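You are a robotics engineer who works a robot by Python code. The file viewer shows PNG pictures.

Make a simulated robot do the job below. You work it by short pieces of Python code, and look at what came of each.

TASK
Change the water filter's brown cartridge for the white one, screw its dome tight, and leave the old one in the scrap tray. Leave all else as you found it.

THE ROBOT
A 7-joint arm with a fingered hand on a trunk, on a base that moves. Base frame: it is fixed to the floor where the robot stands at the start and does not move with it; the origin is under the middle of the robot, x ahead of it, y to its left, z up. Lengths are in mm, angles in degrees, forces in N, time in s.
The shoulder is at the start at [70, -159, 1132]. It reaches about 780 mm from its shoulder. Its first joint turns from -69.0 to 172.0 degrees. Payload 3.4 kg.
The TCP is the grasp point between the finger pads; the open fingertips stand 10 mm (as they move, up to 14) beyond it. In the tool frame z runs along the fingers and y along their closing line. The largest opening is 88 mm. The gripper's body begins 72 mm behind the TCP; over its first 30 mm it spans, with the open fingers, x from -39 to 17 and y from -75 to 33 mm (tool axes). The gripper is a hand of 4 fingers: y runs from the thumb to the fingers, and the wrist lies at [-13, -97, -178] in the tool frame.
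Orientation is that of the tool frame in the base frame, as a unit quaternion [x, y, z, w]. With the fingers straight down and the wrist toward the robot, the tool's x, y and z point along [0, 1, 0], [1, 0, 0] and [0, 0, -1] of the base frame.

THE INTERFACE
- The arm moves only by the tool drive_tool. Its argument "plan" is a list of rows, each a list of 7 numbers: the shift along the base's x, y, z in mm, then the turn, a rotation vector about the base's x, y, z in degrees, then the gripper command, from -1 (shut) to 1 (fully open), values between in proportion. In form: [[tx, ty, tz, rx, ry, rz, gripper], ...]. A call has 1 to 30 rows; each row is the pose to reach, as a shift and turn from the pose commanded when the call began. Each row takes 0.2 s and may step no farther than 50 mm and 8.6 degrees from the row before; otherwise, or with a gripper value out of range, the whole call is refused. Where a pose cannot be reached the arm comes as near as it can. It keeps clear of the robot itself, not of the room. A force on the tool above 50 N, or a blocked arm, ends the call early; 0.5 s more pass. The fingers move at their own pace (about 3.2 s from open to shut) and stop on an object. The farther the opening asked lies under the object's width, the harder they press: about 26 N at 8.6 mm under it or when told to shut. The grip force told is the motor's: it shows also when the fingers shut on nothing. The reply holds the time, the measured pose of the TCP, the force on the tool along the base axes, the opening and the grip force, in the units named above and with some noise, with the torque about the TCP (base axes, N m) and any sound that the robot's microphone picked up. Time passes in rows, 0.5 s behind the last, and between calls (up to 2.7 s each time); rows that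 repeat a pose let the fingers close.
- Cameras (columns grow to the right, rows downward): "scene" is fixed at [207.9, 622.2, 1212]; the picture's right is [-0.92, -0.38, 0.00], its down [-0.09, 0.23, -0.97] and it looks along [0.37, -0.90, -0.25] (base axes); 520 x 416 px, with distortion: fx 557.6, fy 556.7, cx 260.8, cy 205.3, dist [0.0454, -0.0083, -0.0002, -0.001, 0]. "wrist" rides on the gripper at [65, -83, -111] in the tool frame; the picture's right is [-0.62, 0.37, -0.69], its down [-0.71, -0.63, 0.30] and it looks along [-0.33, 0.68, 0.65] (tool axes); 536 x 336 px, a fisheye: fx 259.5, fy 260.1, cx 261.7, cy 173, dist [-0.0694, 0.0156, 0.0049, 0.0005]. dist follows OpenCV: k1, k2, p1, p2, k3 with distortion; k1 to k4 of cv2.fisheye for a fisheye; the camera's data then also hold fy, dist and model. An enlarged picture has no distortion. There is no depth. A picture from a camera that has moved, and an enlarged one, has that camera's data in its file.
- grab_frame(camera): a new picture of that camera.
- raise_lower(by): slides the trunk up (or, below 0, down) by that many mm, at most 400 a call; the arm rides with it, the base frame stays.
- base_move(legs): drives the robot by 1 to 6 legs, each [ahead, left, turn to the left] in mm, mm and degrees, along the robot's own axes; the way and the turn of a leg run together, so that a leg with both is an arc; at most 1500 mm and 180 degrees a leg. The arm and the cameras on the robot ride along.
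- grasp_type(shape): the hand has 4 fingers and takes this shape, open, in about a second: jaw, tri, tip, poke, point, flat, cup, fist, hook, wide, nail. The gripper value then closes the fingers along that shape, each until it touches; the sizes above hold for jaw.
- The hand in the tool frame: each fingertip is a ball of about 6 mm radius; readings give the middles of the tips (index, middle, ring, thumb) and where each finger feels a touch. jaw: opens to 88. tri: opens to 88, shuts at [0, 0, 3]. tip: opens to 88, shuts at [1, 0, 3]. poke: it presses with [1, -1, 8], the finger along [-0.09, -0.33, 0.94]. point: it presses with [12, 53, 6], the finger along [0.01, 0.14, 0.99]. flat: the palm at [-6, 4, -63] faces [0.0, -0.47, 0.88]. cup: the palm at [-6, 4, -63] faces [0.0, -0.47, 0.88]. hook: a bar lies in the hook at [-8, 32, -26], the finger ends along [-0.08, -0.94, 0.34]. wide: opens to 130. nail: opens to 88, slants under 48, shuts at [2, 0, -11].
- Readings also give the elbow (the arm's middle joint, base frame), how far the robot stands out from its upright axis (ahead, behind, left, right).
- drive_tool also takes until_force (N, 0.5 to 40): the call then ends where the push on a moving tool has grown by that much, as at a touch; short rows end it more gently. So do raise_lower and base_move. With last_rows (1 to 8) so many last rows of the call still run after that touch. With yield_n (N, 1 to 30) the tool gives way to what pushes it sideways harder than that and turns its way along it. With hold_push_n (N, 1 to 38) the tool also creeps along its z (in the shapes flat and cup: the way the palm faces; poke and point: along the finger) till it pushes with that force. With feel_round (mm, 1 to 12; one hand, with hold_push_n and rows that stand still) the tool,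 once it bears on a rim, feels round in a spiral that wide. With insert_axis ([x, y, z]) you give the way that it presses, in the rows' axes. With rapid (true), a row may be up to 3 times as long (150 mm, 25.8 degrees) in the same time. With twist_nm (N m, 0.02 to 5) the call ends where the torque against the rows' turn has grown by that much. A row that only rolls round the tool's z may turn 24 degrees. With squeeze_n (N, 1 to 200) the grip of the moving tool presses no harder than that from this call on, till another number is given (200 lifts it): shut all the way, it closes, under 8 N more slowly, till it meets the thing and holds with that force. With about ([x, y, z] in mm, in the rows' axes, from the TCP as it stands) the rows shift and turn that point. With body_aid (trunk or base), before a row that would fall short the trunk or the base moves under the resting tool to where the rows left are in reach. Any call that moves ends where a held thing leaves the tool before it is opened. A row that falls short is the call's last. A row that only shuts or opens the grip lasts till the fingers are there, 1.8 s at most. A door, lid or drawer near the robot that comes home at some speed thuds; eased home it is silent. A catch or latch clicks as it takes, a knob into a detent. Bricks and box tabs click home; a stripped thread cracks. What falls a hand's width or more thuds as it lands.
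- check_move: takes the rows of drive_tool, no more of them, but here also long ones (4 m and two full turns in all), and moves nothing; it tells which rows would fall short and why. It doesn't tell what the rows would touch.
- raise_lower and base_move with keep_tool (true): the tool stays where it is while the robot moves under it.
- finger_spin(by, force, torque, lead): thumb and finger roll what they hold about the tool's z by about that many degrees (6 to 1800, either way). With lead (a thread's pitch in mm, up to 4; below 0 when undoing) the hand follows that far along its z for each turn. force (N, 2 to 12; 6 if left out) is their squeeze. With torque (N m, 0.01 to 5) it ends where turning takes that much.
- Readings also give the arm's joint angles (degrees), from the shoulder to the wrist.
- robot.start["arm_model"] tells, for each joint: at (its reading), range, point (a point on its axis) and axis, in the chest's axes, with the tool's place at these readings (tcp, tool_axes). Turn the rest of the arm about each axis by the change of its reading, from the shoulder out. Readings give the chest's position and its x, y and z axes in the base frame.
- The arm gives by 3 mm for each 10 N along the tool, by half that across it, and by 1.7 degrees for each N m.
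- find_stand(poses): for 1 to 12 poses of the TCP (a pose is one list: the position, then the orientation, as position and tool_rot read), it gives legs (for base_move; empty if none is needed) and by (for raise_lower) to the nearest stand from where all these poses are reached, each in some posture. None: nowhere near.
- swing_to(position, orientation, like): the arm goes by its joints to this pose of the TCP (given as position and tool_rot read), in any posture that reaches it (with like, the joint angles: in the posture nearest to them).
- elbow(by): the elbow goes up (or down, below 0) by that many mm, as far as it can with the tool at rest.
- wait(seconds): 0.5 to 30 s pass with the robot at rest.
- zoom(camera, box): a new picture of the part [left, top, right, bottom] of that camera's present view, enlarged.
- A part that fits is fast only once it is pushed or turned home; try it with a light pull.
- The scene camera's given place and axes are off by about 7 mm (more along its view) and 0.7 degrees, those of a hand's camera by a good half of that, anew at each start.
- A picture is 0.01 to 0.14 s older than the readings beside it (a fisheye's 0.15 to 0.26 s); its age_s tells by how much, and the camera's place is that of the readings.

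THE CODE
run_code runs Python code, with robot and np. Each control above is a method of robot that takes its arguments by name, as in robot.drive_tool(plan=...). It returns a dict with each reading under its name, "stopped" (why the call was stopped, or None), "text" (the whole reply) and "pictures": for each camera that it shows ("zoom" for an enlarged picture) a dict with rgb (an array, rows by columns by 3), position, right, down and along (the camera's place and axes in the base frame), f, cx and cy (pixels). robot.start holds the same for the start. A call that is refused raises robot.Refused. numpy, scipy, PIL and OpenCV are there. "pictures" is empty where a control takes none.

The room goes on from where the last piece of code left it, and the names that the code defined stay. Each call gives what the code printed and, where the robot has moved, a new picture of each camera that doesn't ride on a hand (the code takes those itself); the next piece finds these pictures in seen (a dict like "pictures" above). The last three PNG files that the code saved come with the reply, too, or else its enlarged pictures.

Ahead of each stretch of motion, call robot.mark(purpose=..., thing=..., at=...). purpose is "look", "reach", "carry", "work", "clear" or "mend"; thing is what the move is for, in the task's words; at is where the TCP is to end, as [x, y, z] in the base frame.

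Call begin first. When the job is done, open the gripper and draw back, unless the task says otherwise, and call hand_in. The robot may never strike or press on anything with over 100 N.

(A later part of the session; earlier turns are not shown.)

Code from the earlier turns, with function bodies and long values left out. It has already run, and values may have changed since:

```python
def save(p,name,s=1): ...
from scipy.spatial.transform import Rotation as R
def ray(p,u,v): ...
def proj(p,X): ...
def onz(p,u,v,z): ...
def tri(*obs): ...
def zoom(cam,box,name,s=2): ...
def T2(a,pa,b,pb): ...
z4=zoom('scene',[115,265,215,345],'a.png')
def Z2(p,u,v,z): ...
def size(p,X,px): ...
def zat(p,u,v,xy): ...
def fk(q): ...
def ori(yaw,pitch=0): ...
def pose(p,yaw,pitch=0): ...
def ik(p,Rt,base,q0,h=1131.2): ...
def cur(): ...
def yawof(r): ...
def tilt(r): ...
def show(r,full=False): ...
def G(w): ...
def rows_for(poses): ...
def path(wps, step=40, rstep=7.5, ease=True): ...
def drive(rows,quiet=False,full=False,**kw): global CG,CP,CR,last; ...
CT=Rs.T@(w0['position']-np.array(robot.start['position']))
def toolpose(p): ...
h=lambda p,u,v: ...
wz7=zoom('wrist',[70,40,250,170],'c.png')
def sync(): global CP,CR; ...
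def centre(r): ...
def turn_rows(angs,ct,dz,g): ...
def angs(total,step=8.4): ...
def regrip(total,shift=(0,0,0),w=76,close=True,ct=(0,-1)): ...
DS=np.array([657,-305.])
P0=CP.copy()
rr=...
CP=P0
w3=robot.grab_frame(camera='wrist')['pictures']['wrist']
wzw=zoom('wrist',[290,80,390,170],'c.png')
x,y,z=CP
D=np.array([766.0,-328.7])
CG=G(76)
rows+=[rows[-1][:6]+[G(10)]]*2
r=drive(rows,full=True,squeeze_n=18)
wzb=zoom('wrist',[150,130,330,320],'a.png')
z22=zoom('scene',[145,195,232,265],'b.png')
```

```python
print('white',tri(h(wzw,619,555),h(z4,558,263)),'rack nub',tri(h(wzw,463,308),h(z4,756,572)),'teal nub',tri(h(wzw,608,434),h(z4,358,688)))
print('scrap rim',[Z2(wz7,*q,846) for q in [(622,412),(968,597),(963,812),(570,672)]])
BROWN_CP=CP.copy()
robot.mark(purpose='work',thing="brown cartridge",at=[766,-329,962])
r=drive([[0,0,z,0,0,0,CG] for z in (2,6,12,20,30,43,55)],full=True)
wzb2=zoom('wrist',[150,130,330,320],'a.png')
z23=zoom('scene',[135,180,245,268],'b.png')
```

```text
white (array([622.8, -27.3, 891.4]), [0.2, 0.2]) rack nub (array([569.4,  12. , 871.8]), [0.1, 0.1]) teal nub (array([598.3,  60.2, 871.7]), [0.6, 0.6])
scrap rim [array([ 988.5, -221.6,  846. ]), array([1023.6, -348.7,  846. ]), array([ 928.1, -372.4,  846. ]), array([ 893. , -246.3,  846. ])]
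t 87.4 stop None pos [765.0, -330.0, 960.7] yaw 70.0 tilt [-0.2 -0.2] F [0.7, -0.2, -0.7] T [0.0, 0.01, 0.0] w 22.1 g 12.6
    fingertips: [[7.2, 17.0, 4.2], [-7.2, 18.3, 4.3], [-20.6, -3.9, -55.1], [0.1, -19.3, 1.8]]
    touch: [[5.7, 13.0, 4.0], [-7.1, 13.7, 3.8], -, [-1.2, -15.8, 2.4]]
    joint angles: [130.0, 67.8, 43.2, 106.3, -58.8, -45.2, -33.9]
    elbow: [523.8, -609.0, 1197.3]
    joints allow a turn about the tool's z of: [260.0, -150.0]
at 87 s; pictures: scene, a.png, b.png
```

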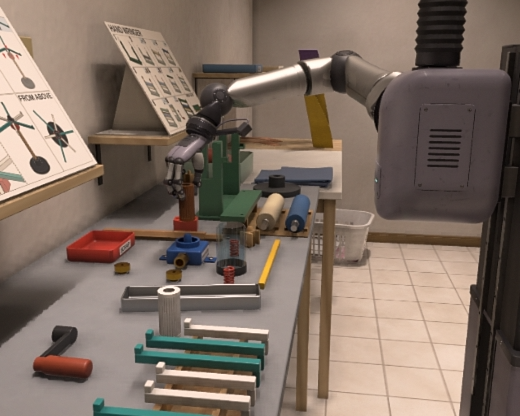

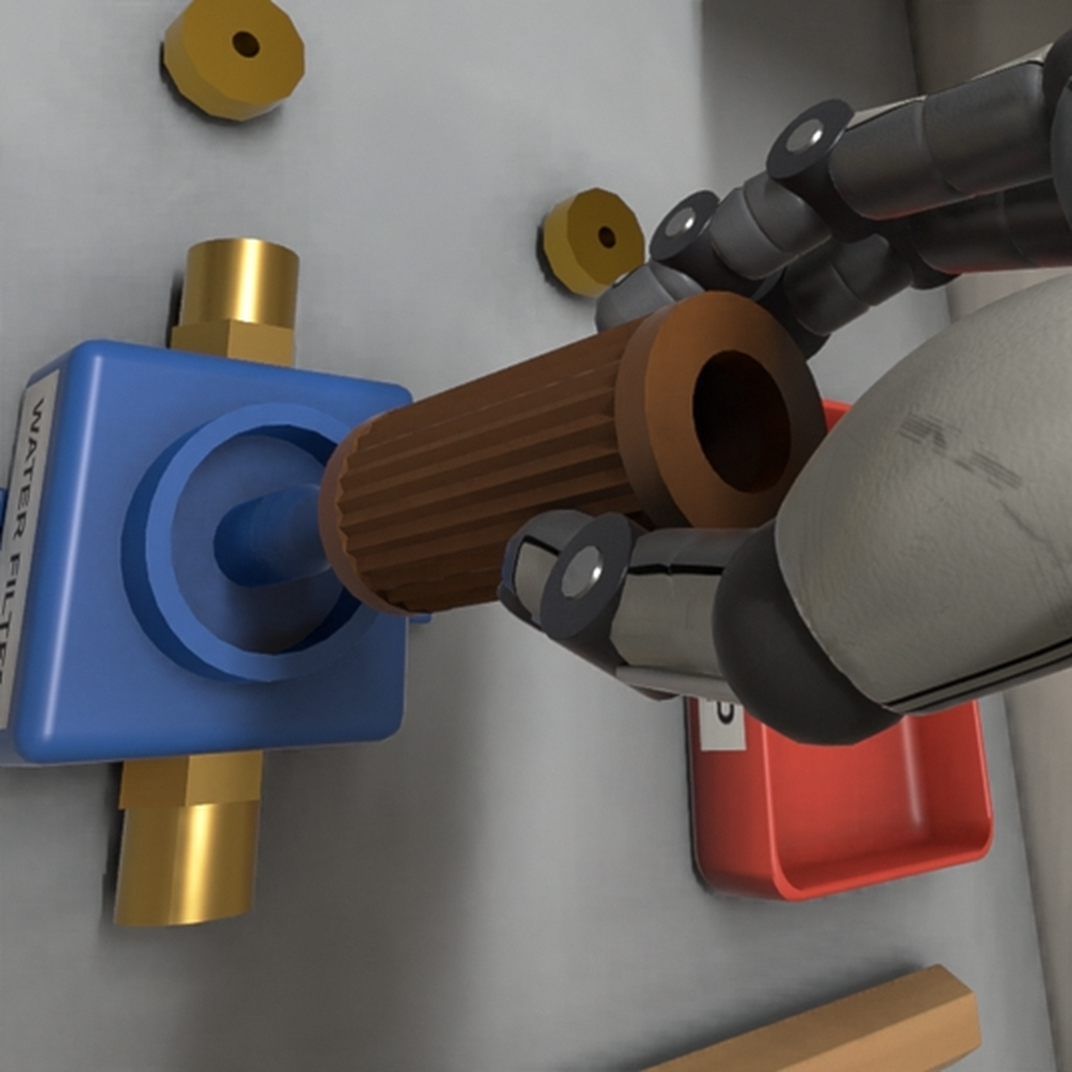

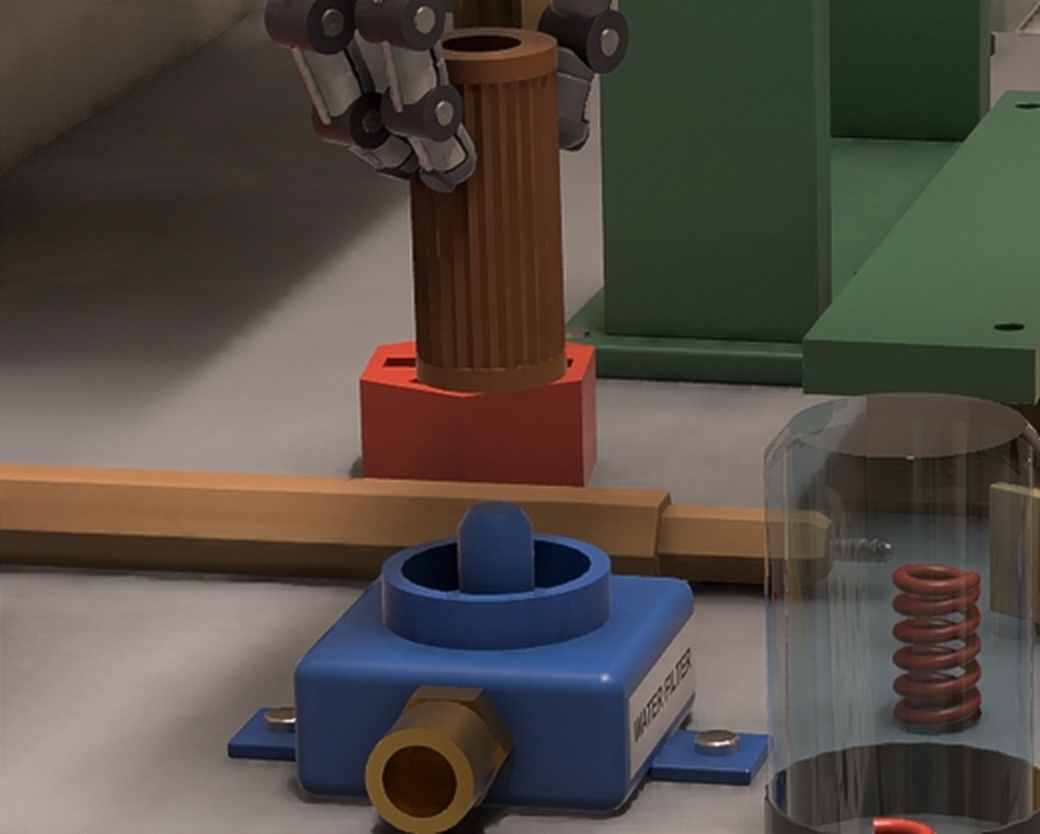

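```python
robot.mark(purpose='carry',thing="brown cartridge",at=[950,-298,877])
S=np.array([950,-298.])
rows=path([([S[0]-45,S[1]-8,955],ori(40),CG),([S[0]-10,S[1]-2,935],ori(33),CG),([*S,912],ori(30),CG),([*S,888],ori(30),CG)],step=30)
print(len(rows),robot.check_move(plan=rows)['text'])
r=drive(rows)
if not r['stopped']:
    r=drive([[0,0,-2*i,0,0,0,CG] for i in range(1,11)],until_force=2,full=True)
zoom('wrist',[150,130,330,320],'a.png')
z24=zoom('scene',[55,185,165,273],'b.png')
```

```text
9 every row is in reach
fingertips at the last pose, as now bent (base frame): [[961.0, -283.0, 883.0], [969.0, -296.0, 883.0], [956.0, -318.0, 942.0], [933.0, -307.0, 885.0]]
t 90.5 stop None pos [950.0, -298.6, 889.0] yaw 30.0 tilt [-0.1 -0.1] F [0.7, 0.3, 0.4] T [0.01, -0.02, 0.01] w 23.2 g 12.7
    touch: [[6.5, 13.2, 3.5], [-7.0, 14.5, 2.9], -, [0.0, -16.2, 2.3]]
    joints allow a turn about the tool's z of: [90.0, -30.0]
t 92.5 stop stopped in row 7: the force on the tool changed by as much as was asked; the commanded pose now lies on the row's line, as far along as the tool got pos [948.7, -298.3, 878.6] yaw 30.0 tilt [-0.1  0.1] F [0.3, 1.0, 0.5] T [0.02, 0.0, 0.0] w 22.7 g 14.3
    fingertips: [[6.4, 15.5, 2.3], [-6.0, 17.6, 2.3], [-21.3, -3.4, -55.5], [-0.8, -18.8, 1.8]]
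    touch: [[5.5, 12.2, 3.0], [-6.2, 14.0, 3.0], -, [-1.8, -15.8, 1.9]]
    joint angles: [105.2, 32.8, 40.3, 60.9, -53.1, -25.9, -3.3]
    elbow: [627.0, -463.0, 1178.6]
    joints allow a turn about the tool's z of: [90.0, -30.0]
    stopped in row 7: the force on the tool changed by as much as was asked; the commanded pose now lies on the row's line, as far along as the tool got
at 92 s; pictures: scene, a.png, b.png
```

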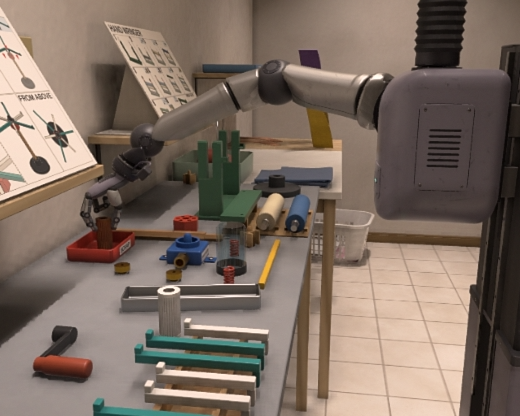

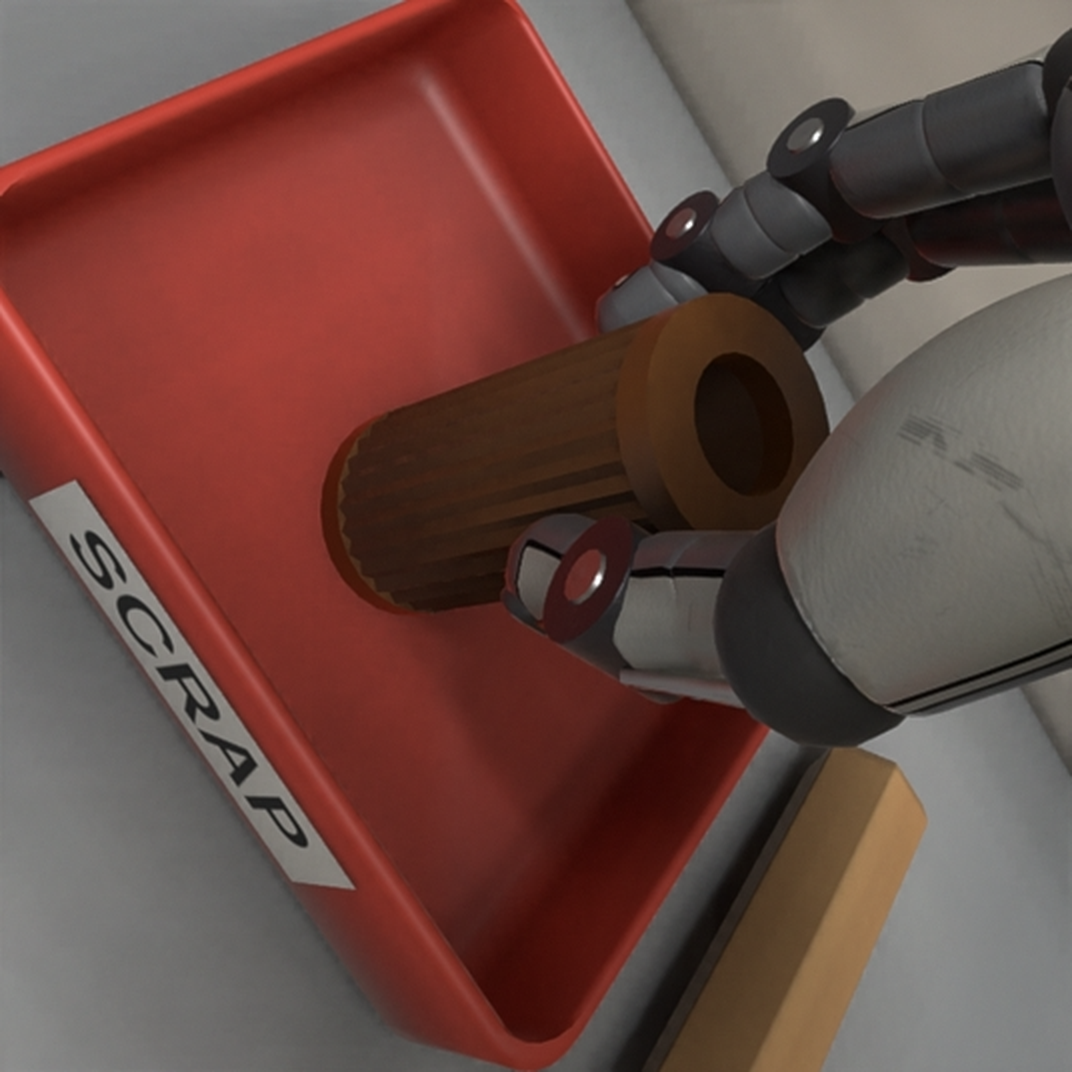

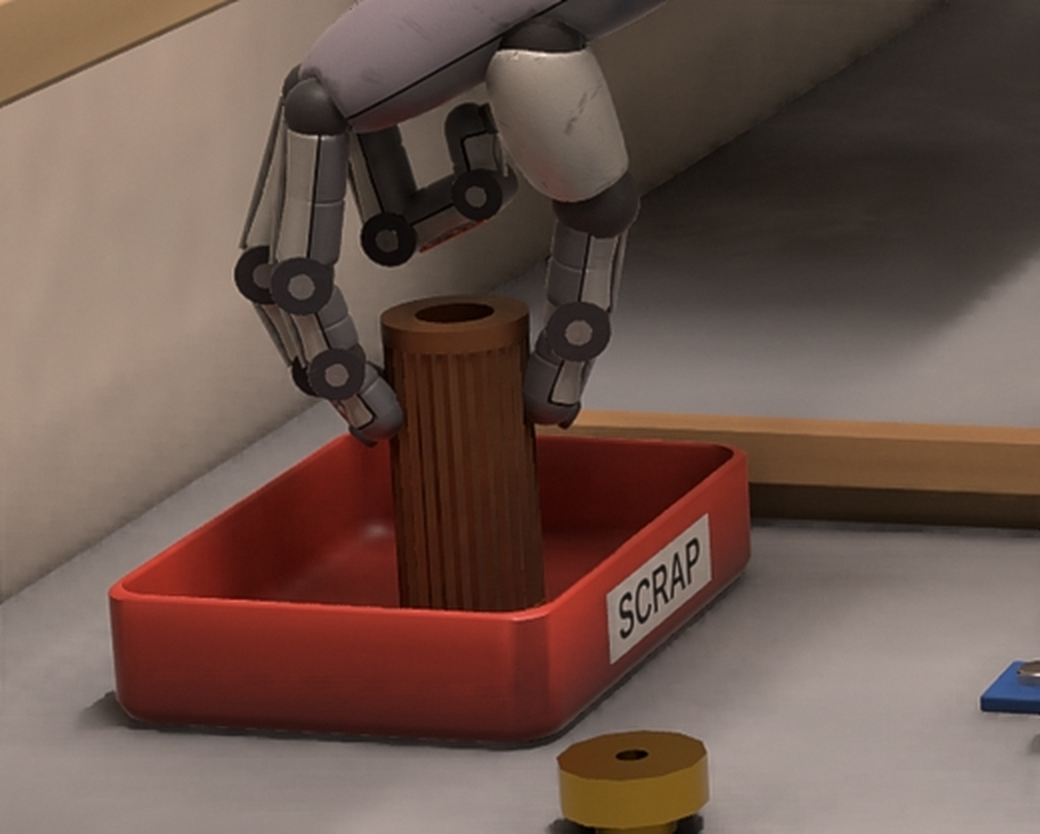

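```python
robot.mark(purpose='clear',thing="brown cartridge",at=[949,-298,920])
x,y,z=CP;CG=G(54)
rows=[[0,0,0,0,0,0,CG]]+path([([x,y,918],ori(30),CG)],step=22,ease=False)
r=drive(rows,quiet=True)
W=np.array([622.8,-26.5])
robot.mark(purpose='reach',thing="white cartridge",at=[623,-27,875])
rows=path([([x-25,y+2,938],ori(33),CG),([790,-262,950],ori(48),CG),([730,-220,950],ori(55),CG),([W[0]+12,W[1]-25,940],ori(68),G(58)),([*W,922],ori(70),G(58))],step=42)
print(len(rows),robot.check_move(plan=rows)['text'])
r=drive(rows,full=True)
wzw2=zoom('wrist',[150,130,330,320],'a.png')
z25=zoom('scene',[115,235,235,331],'b.png')
```

```text
13 every row is in reach
fingertips at the last pose, as now bent (base frame): [[627.0, 7.0, 919.0], [642.0, 2.0, 918.0], [641.0, -39.0, 968.0], [612.0, -58.0, 920.0]]
t 98.6 stop None pos [625.2, -28.1, 921.2] yaw 70.0 tilt [ 0.3 -0.5] F [0.2, 0.0, 0.2] T [0.01, 0.02, 0.0] w 57.4 g 0.0
    fingertips: [[7.6, 34.8, 2.8], [-6.8, 35.1, 4.1], [-21.3, -6.1, -46.4], [0.2, -35.6, 1.9]]
    joint angles: [143.1, -12.5, 31.2, 111.8, -60.8, 6.2, 36.3]
    elbow: [510.2, -275.0, 1336.5]
    joints allow a turn about the tool's z of: [0.0, -10.0]
at 99 s; pictures: scene, a.png, b.png
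```

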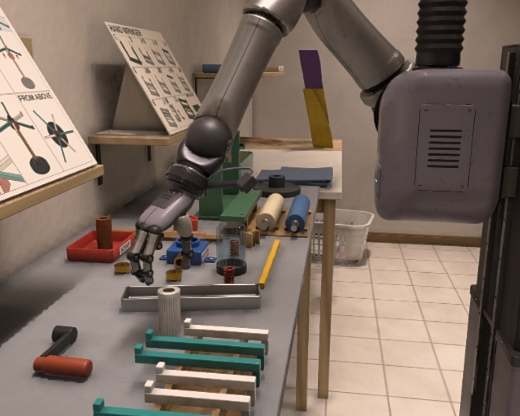

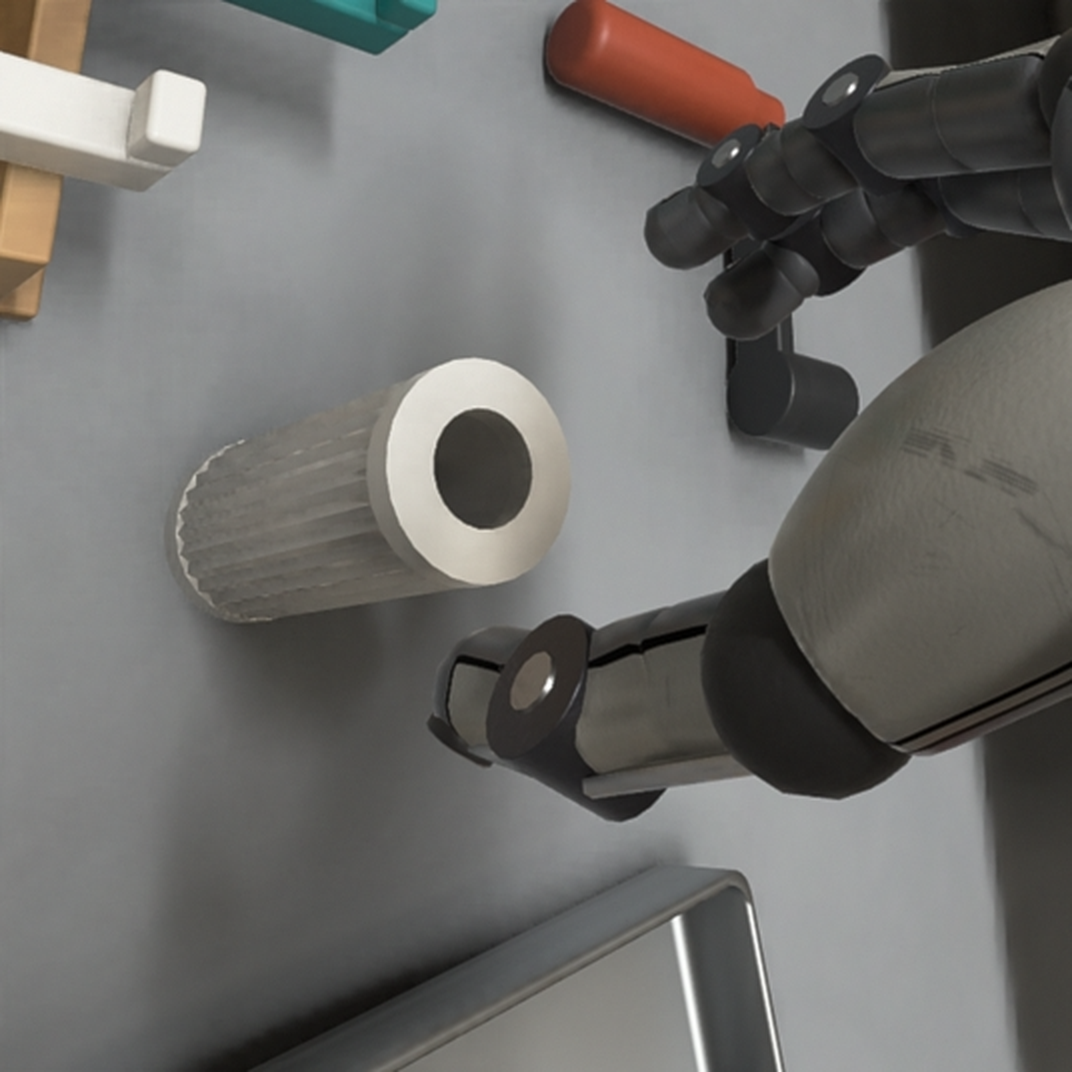

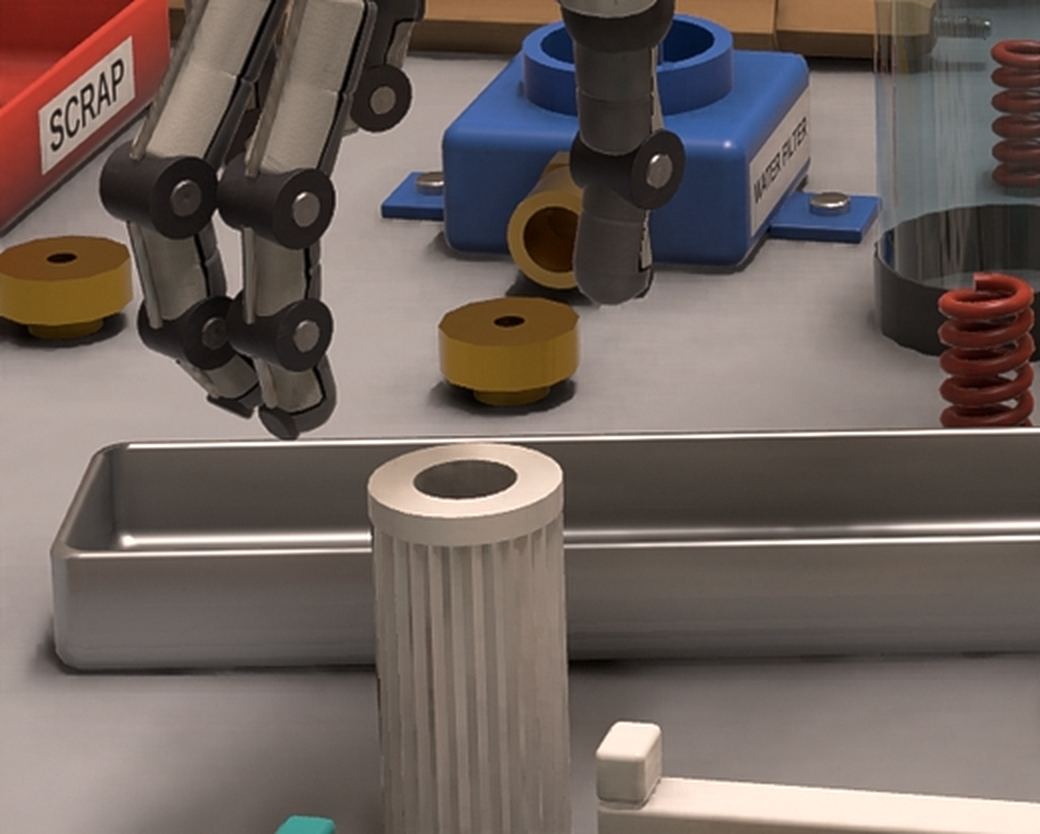

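```python
Xw=tri(h(wzw2,482,468),h(z4,558,263));Xb=tri(h(wzb,741,423),h(z22,499,186))
tw,Mw=toolpose(wzw2 | {k:robot.grab_frame(camera='wrist')['pictures']['wrist'][k] for k in ('right','down','along')})
print(Xw,tw,Xw[0]-tw)
tb=wzb['position']-ori(70).apply(CT);print(Xb,tb,Xb[0]-tb)
d=(Xw[0]-tw)-(Xb[0]-tb);print(d,CP)
rows=path([(CP+[d[0],d[1],-20],ori(70),G(54)),(CP+d,ori(70),G(48))],step=20)
print(robot.check_move(plan=rows)['text'])
```

```text
(array([623.8, -28.1, 891.2]), [0.7, 0.7]) [626.1 -29.5 921.3] [ -2.2   1.3 -30.1]
(array([ 766.6, -330.2,  923.9]), [1.5, 1.5]) [ 765.8 -329.8  907.3] [ 0.8 -0.4 16.6]
[ -3.1   1.7 -46.7] [622.8 -26.5 922. ]
every row is in reach
fingertips at the last pose, as now bent (base frame): [[625.0, 11.0, 872.0], [639.0, 6.0, 871.0], [638.0, -37.0, 921.0], [608.0, -58.0, 873.0]]
at 99 s; pictures: scene
```

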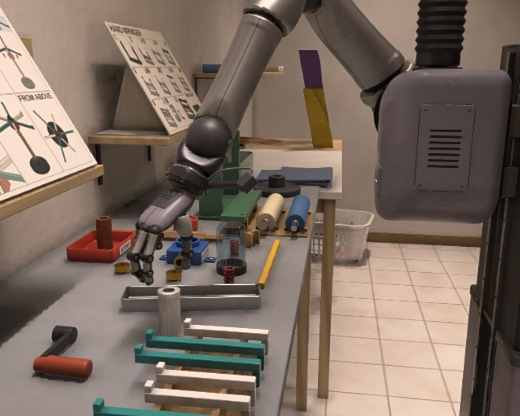

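```python
rows+=[rows[-1][:6]+[G(10)]]*2
r=drive(rows,full=True,squeeze_n=18);print(centre(r))
wzw3=zoom('wrist',[150,130,330,320],'a.png')
z26=zoom('scene',[115,250,235,346],'b.png')
```

```text
t 102.2 stop None pos [620.4, -24.9, 875.0] yaw 70.0 tilt [ 0.3 -0.5] F [-0.2, 0.0, -0.4] T [0.0, 0.0, 0.01] w 22.8 g 18.7
    mean force: [0.08, -0.2, 0.0]
    fingertips: [[6.8, 16.1, 3.5], [-8.2, 18.1, 3.2], [-20.7, -6.1, -52.4], [1.3, -18.8, 1.7]]
    touch: [[5.7, 13.8, 2.1], [-8.2, 15.0, 2.1], -, [-0.3, -15.1, 2.5]]
    joint angles: [134.1, -13.7, 30.8, 110.0, -18.1, 9.7, -9.5]
    elbow: [536.0, -260.9, 1301.6]
    joints allow a turn about the tool's z of: [0.0, -180.0]
(array([-3. , -0.2]), np.float64(19.057017511288837), array([623.1, -26.2, 875. ]))
at 102 s; pictures: scene, a.png, b.png
```

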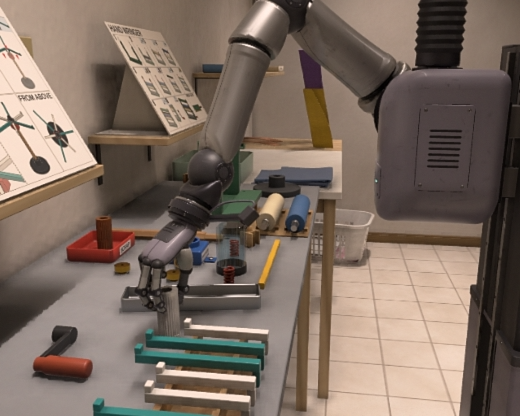

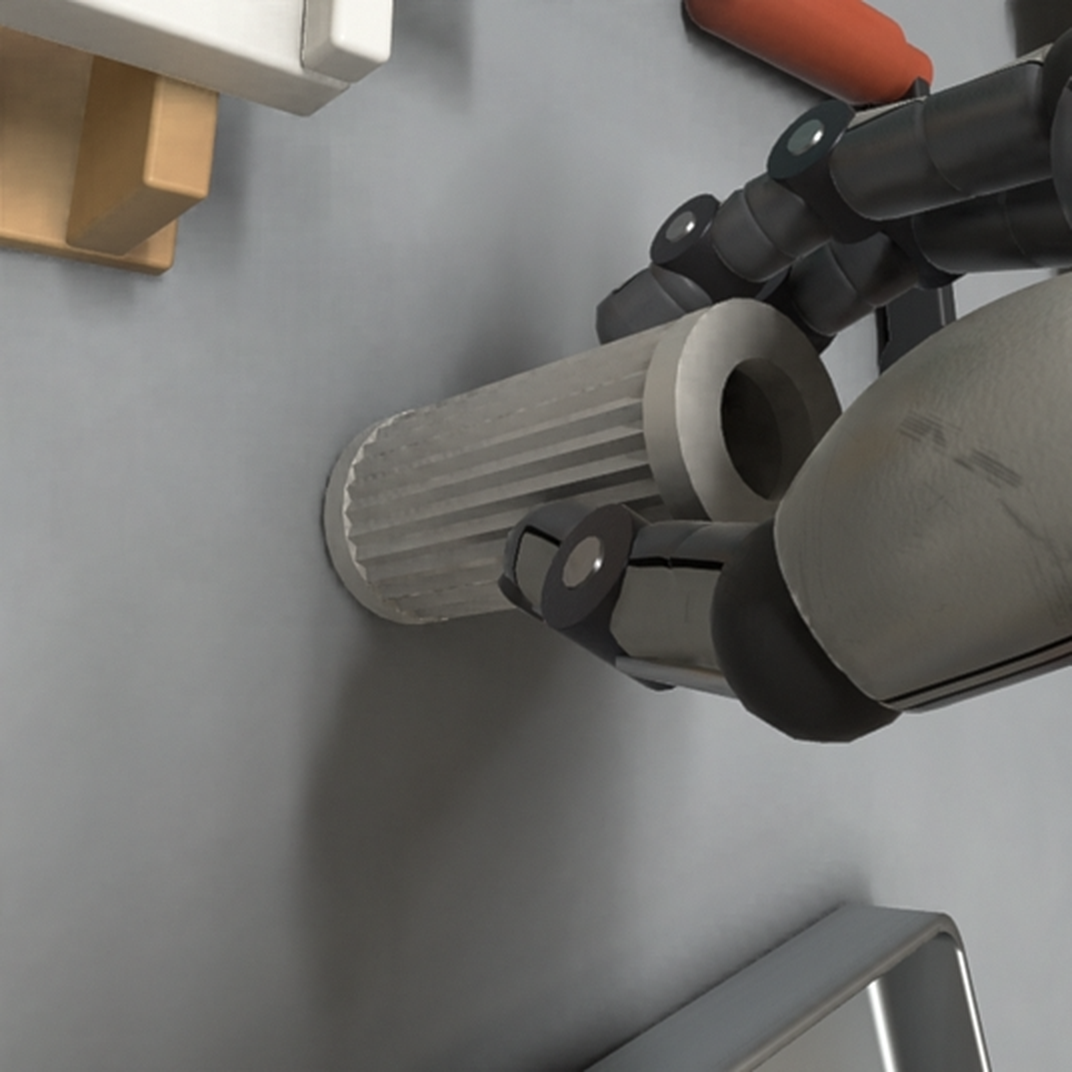

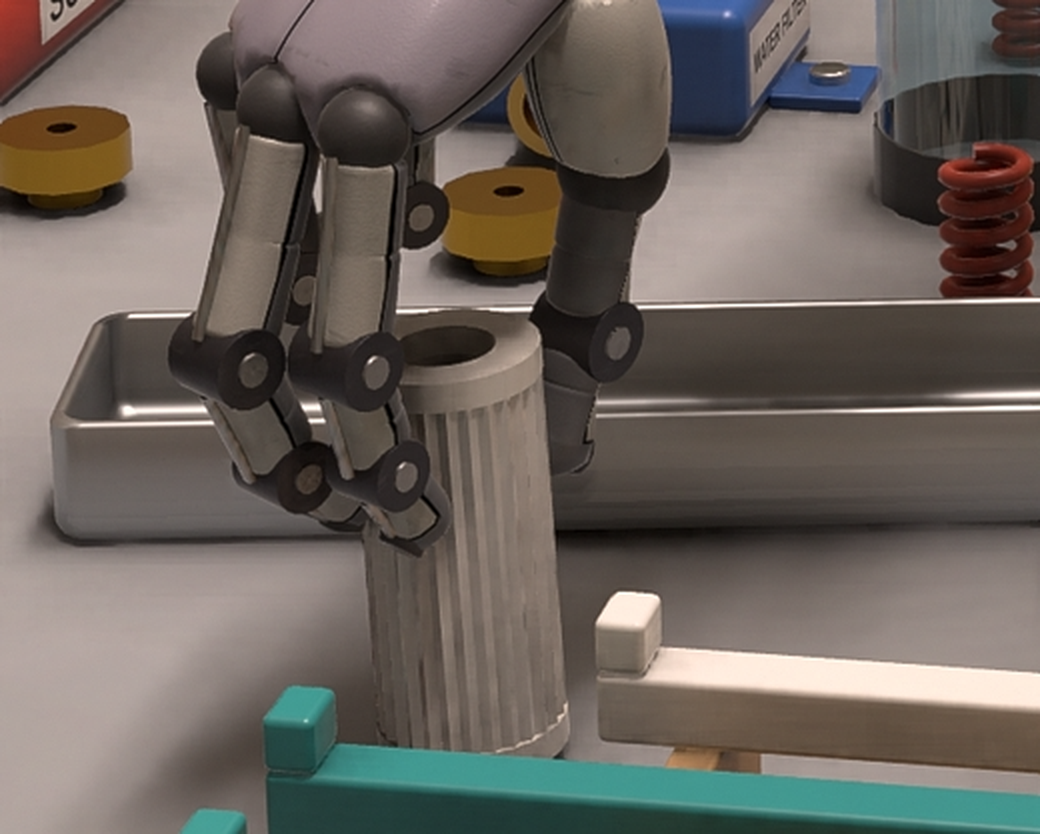

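```python
robot.mark(purpose='carry',thing="white cartridge",at=[764,-329,908])
Rc=R.from_rotvec(np.array([0.53,-0.85,0])*2.6,degrees=True)*ori(70)
x,y,z=CP;T=np.array([763.0,-329.0])
rows=path([([x,y,z+25],ori(70),CG),([x+6,y-12,935],ori(70),CG),([x+30,y-55,958],ori(70),CG),([T[0]-12,T[1]+35,962],Rc,CG),([*T,954],Rc,CG),([*T,940],Rc,CG)],step=32)
print(len(rows),robot.check_move(plan=rows)['text'])
r=drive(rows,full=True)
wzw4=zoom('wrist',[150,130,330,320],'a.png')
z27=zoom('scene',[135,180,245,268],'b.png')
```

```text
14 every row is in reach
fingertips at the last pose, as now bent (base frame): [[763.0, -311.0, 937.0], [777.0, -314.0, 938.0], [779.0, -342.0, 992.0], [756.0, -346.0, 937.0]]
t 106.1 stop None pos [763.4, -326.8, 939.7] yaw 70.0 tilt [2.5 1. ] F [-0.5, 0.0, -0.2] T [0.02, 0.02, 0.01] w 22.2 g 17.8
    fingertips: [[6.9, 15.0, 2.5], [-8.2, 18.1, 3.2], [-21.4, -4.5, -55.5], [-0.3, -18.7, 1.1]]
    touch: [[5.2, 11.8, 3.7], [-7.9, 15.4, 3.1], -, [-2.0, -15.6, 2.5]]
    joint angles: [143.9, 57.4, 17.9, 108.8, -39.0, -29.0, -49.8]
    elbow: [525.4, -588.4, 1245.1]
    joints allow a turn about the tool's z of: [80.0, -150.0]
at 106 s; pictures: scene, a.png, b.png
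```

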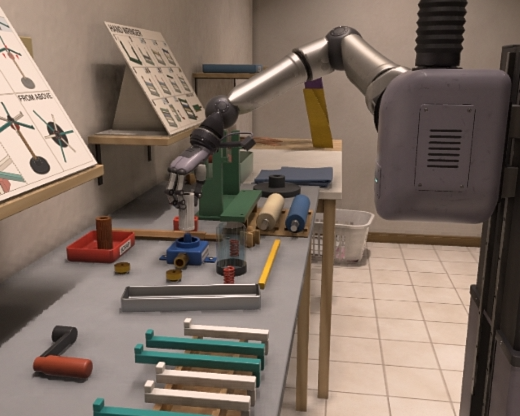

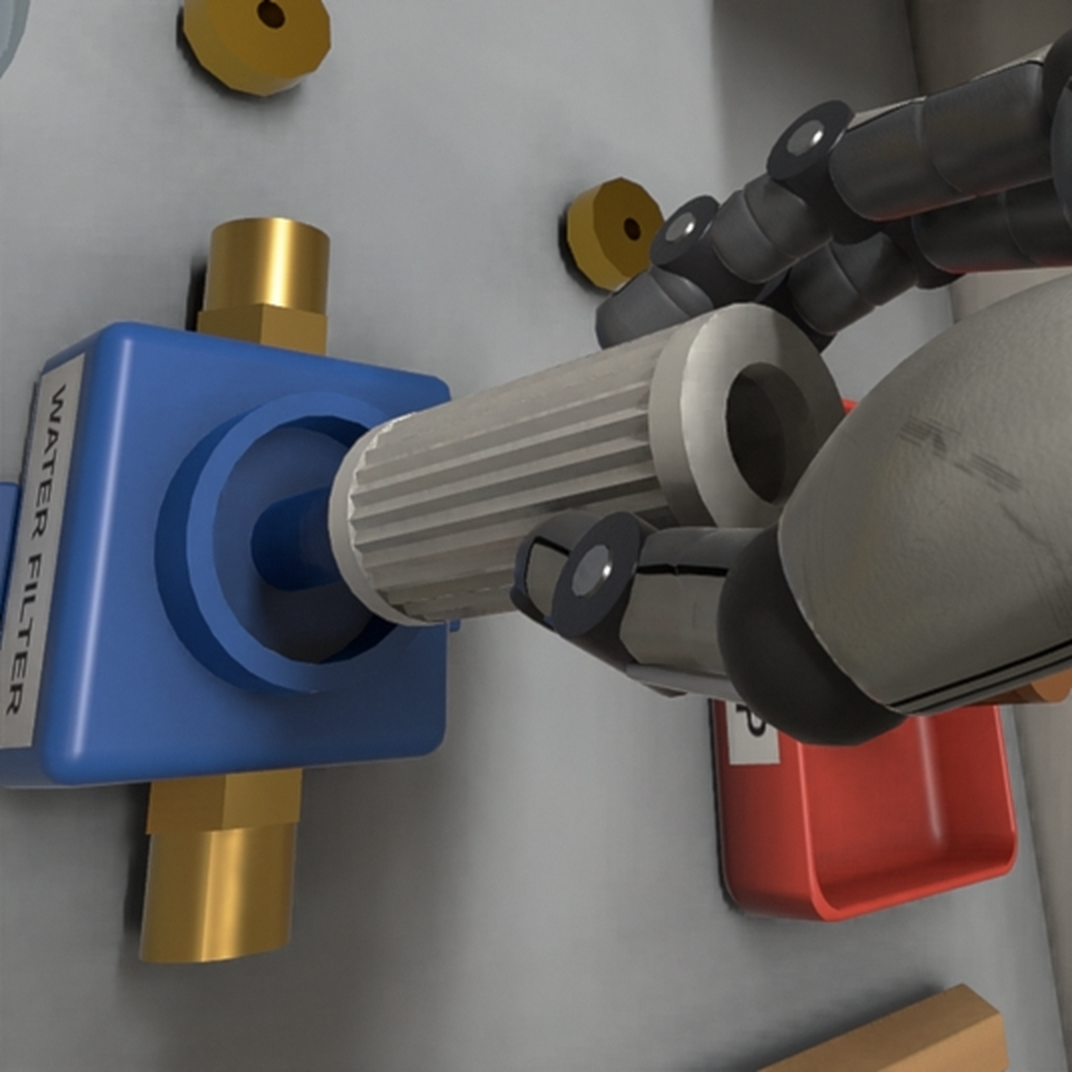

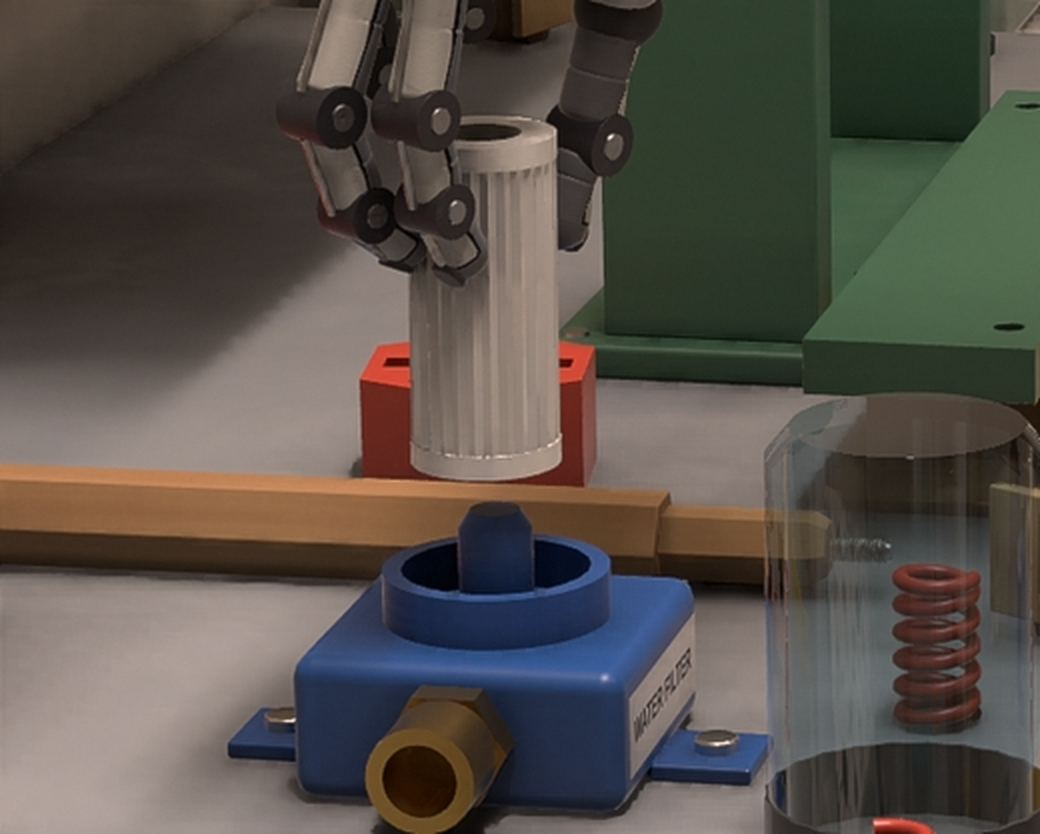

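```python
def az(p,u,v):
    o,d=ray(p,u/2-.25,v/2-.25);return np.degrees(np.arctan2(d[1],d[0]))
def circ(p,pts,z):
    P=np.array([Z2(p,*q,z)[:2] for q in pts])
    s=np.linalg.lstsq(np.c_[2*P,np.ones(len(P))],(P**2).sum(1),rcond=None)[0]
    return s[:2],round(float(np.sqrt(s[2]+s[:2]@s[:2])),1)
print('neck inner',circ(wzw4,[(213,540),(315,416),(312,664),(240,455),(245,630),(385,630)],862))
print('neck az',[round(az(wzw4,*q),2) for q in [(215,428),(240,412),(270,398),(270,694),(310,693),(330,690)]])
print('spigot az',[round(az(wzw4,*q),2) for q in [(300,495),(310,589)]])
print('cart az',[round(az(wzw4,*q),2) for q in [(388,421),(730,305),(440,625),(515,610),(772,432)]])
print('cart bottom',circ(wzw4,[(388,421),(345,460),(330,515),(345,575),(385,617),(425,626)],885))
print('top',tri(h(wzw4,772,432),h(z27,482,130)),wzw4['position'])
print(zat(z27,487,458,D),zat(z27,495,509,D),zat(z27,496,566,D),zat(z27,482,130,D))
```

```text
neck inner (array([ 769.4, -327.8]), 20.2)
neck az [np.float64(41.8), np.float64(42.32), np.float64(42.49), np.float64(17.76), np.float64(17.53), np.float64(17.61)]
spigot az [np.float64(33.74), np.float64(25.85)]
cart az [np.float64(37.37), np.float64(37.45), np.float64(21.42), np.float64(21.7), np.float64(29.55)]
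cart bottom (array([ 772.6, -327.2]), 16.3)
top (array([ 766.9, -329.8,  959.6]), [1.9, 1.9]) [ 669.5 -385.4 1046.6]
[ 766.3 -328.5  885.8] [ 765.2 -329.2  874.2] [ 765.4 -329.1  861.3] [ 765.2 -329.2  958.3]
at 106 s; pictures: none, as the robot has not moved
```

```python
robot.mark(purpose='work',thing="white cartridge",at=[762,-327,905])
rows=[[-1.2,0.1,-2,0,0,0,CG],[-1.7,0.1,-5,0,0,0,CG]]+[[-1.7,0.1,-z,0,0,0,CG] for z in (8,11,14,17,20,23,26,29,32,34,36,38,40,42)]
r=drive(rows,full=True,until_force=8)
wzw5=zoom('wrist',[150,130,330,320],'a.png')
z28=zoom('scene',[145,195,232,265],'b.png')
```

```text
t 110.0 stop stopped in row 16: the force on the tool changed by as much as was asked; the commanded pose now lies on the row's line, as far along as the tool got pos [762.3, -328.8, 905.7] yaw 70.0 tilt [2.8 1.1] F [-1.3, 1.1, 2.5] T [-0.05, 0.03, 0.01] w 21.8 g 18.1
    fingertips: [[6.9, 15.0, 2.5], [-6.5, 17.7, 2.8], [-21.4, -4.5, -55.5], [1.3, -18.8, 2.3]]
    touch: [[5.9, 11.3, 2.7], [-6.9, 14.8, 3.4], -, [0.4, -15.4, 2.6]]
    joint angles: [137.4, 57.9, 19.1, 108.2, -39.4, -24.5, -52.8]
    elbow: [535.0, -583.3, 1230.0]
    joints allow a turn about the tool's z of: [90.0, -150.0]
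    stopped in row 16: the force on the tool changed by as much as was asked; the commanded pose now lies on the row's line, as far along as the tool got
at 110 s; pictures: scene, a.png, b.png
```

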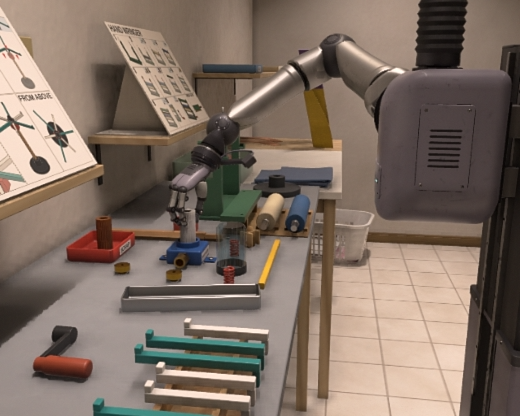

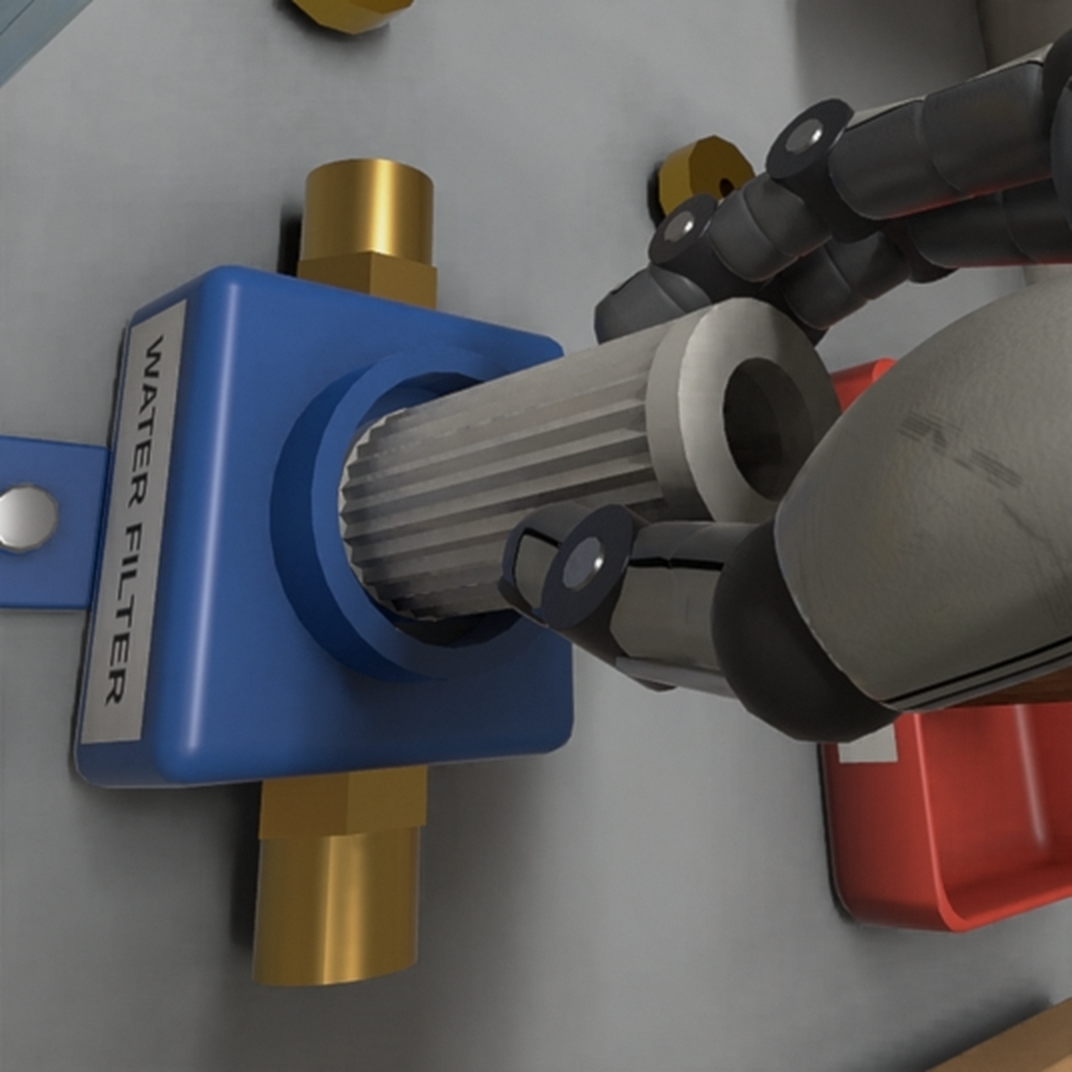

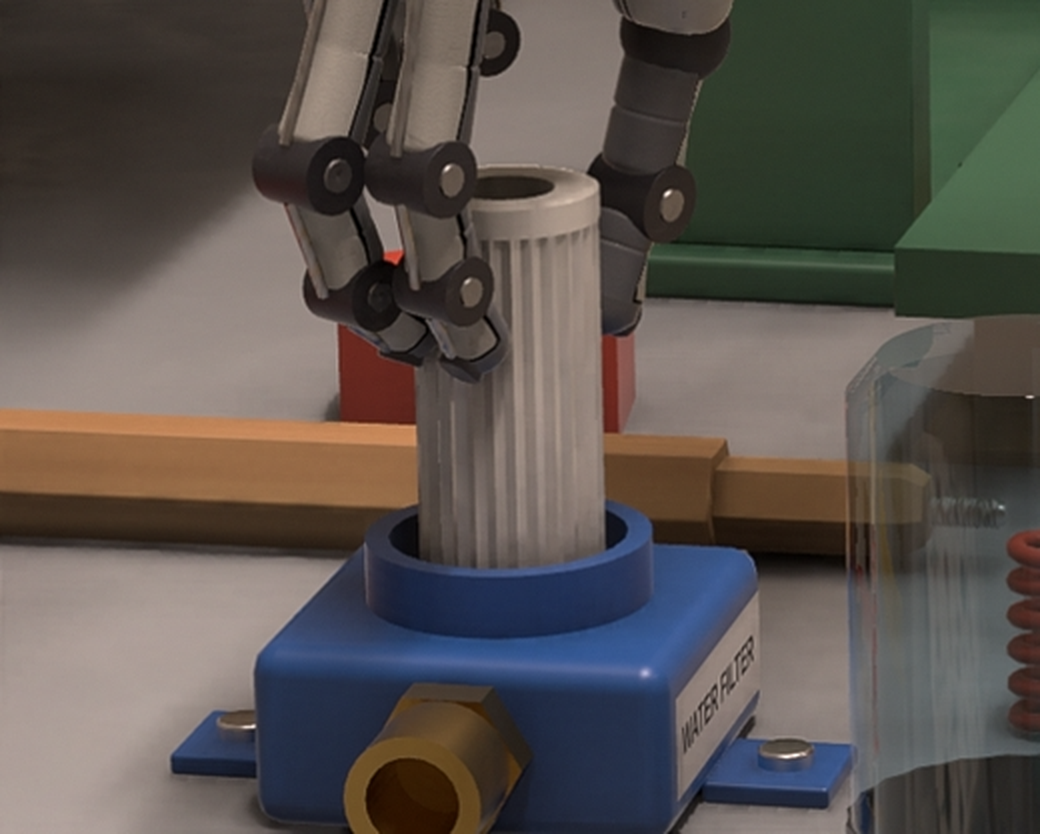

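```python
robot.mark(purpose='clear',thing="white cartridge",at=[762,-329,946])
x,y,z=CP;CG=G(56)
rows=[[0,0,0,0,0,0,CG]]+path([([x,y,946],ori(72),G(62))],step=22,ease=False)
r=drive(rows,quiet=True)
robot.mark(purpose='reach',thing="water filter's dome",at=[657,-303,899])
Q=np.array([657.3,-303.5])
rows=path([([x-15,y+3,956],ori(80),G(68)),([Q[0]+15,Q[1]-3,954],ori(108),G(80)),([*Q,938],ori(115),G(80)),([*Q,899],ori(115),G(76))],step=20)
rows+=[rows[-1][:6]+[G(34)]]*2
r=drive(rows,full=True,squeeze_n=200);print(centre(r))
wzd1=zoom('wrist',[150,130,330,320],'a.png')
z29=zoom('scene',[150,180,280,284],'b.png')
```

```text
t 116.0 stop None pos [656.7, -303.7, 897.1] yaw 115.2 tilt [-0.1 -0.1] F [0.3, 0.3, 0.2] T [-0.02, 0.0, -0.03] w 43.1 g 25.9
    mean force: [-0.25, -0.01, -0.1]
    fingertips: [[8.0, 29.6, 2.9], [-7.8, 28.8, 2.7], [-20.3, -5.9, -51.8], [0.0, -31.8, 3.6]]
    touch: [[7.0, 26.7, 2.3], [-7.4, 25.8, 3.1], -, [0.2, -29.0, 3.1]]
    joint angles: [130.7, 58.8, 29.1, 114.3, -36.7, -48.2, -84.8]
    elbow: [544.7, -583.4, 1216.3]
    joints allow a turn about the tool's z of: [80.0, -140.0]
(array([ 1.6, -0.8]), np.float64(31.052503748591025), array([ 655.6, -305.1,  897.1]))
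at 116 s; pictures: scene, a.png, b.png
```

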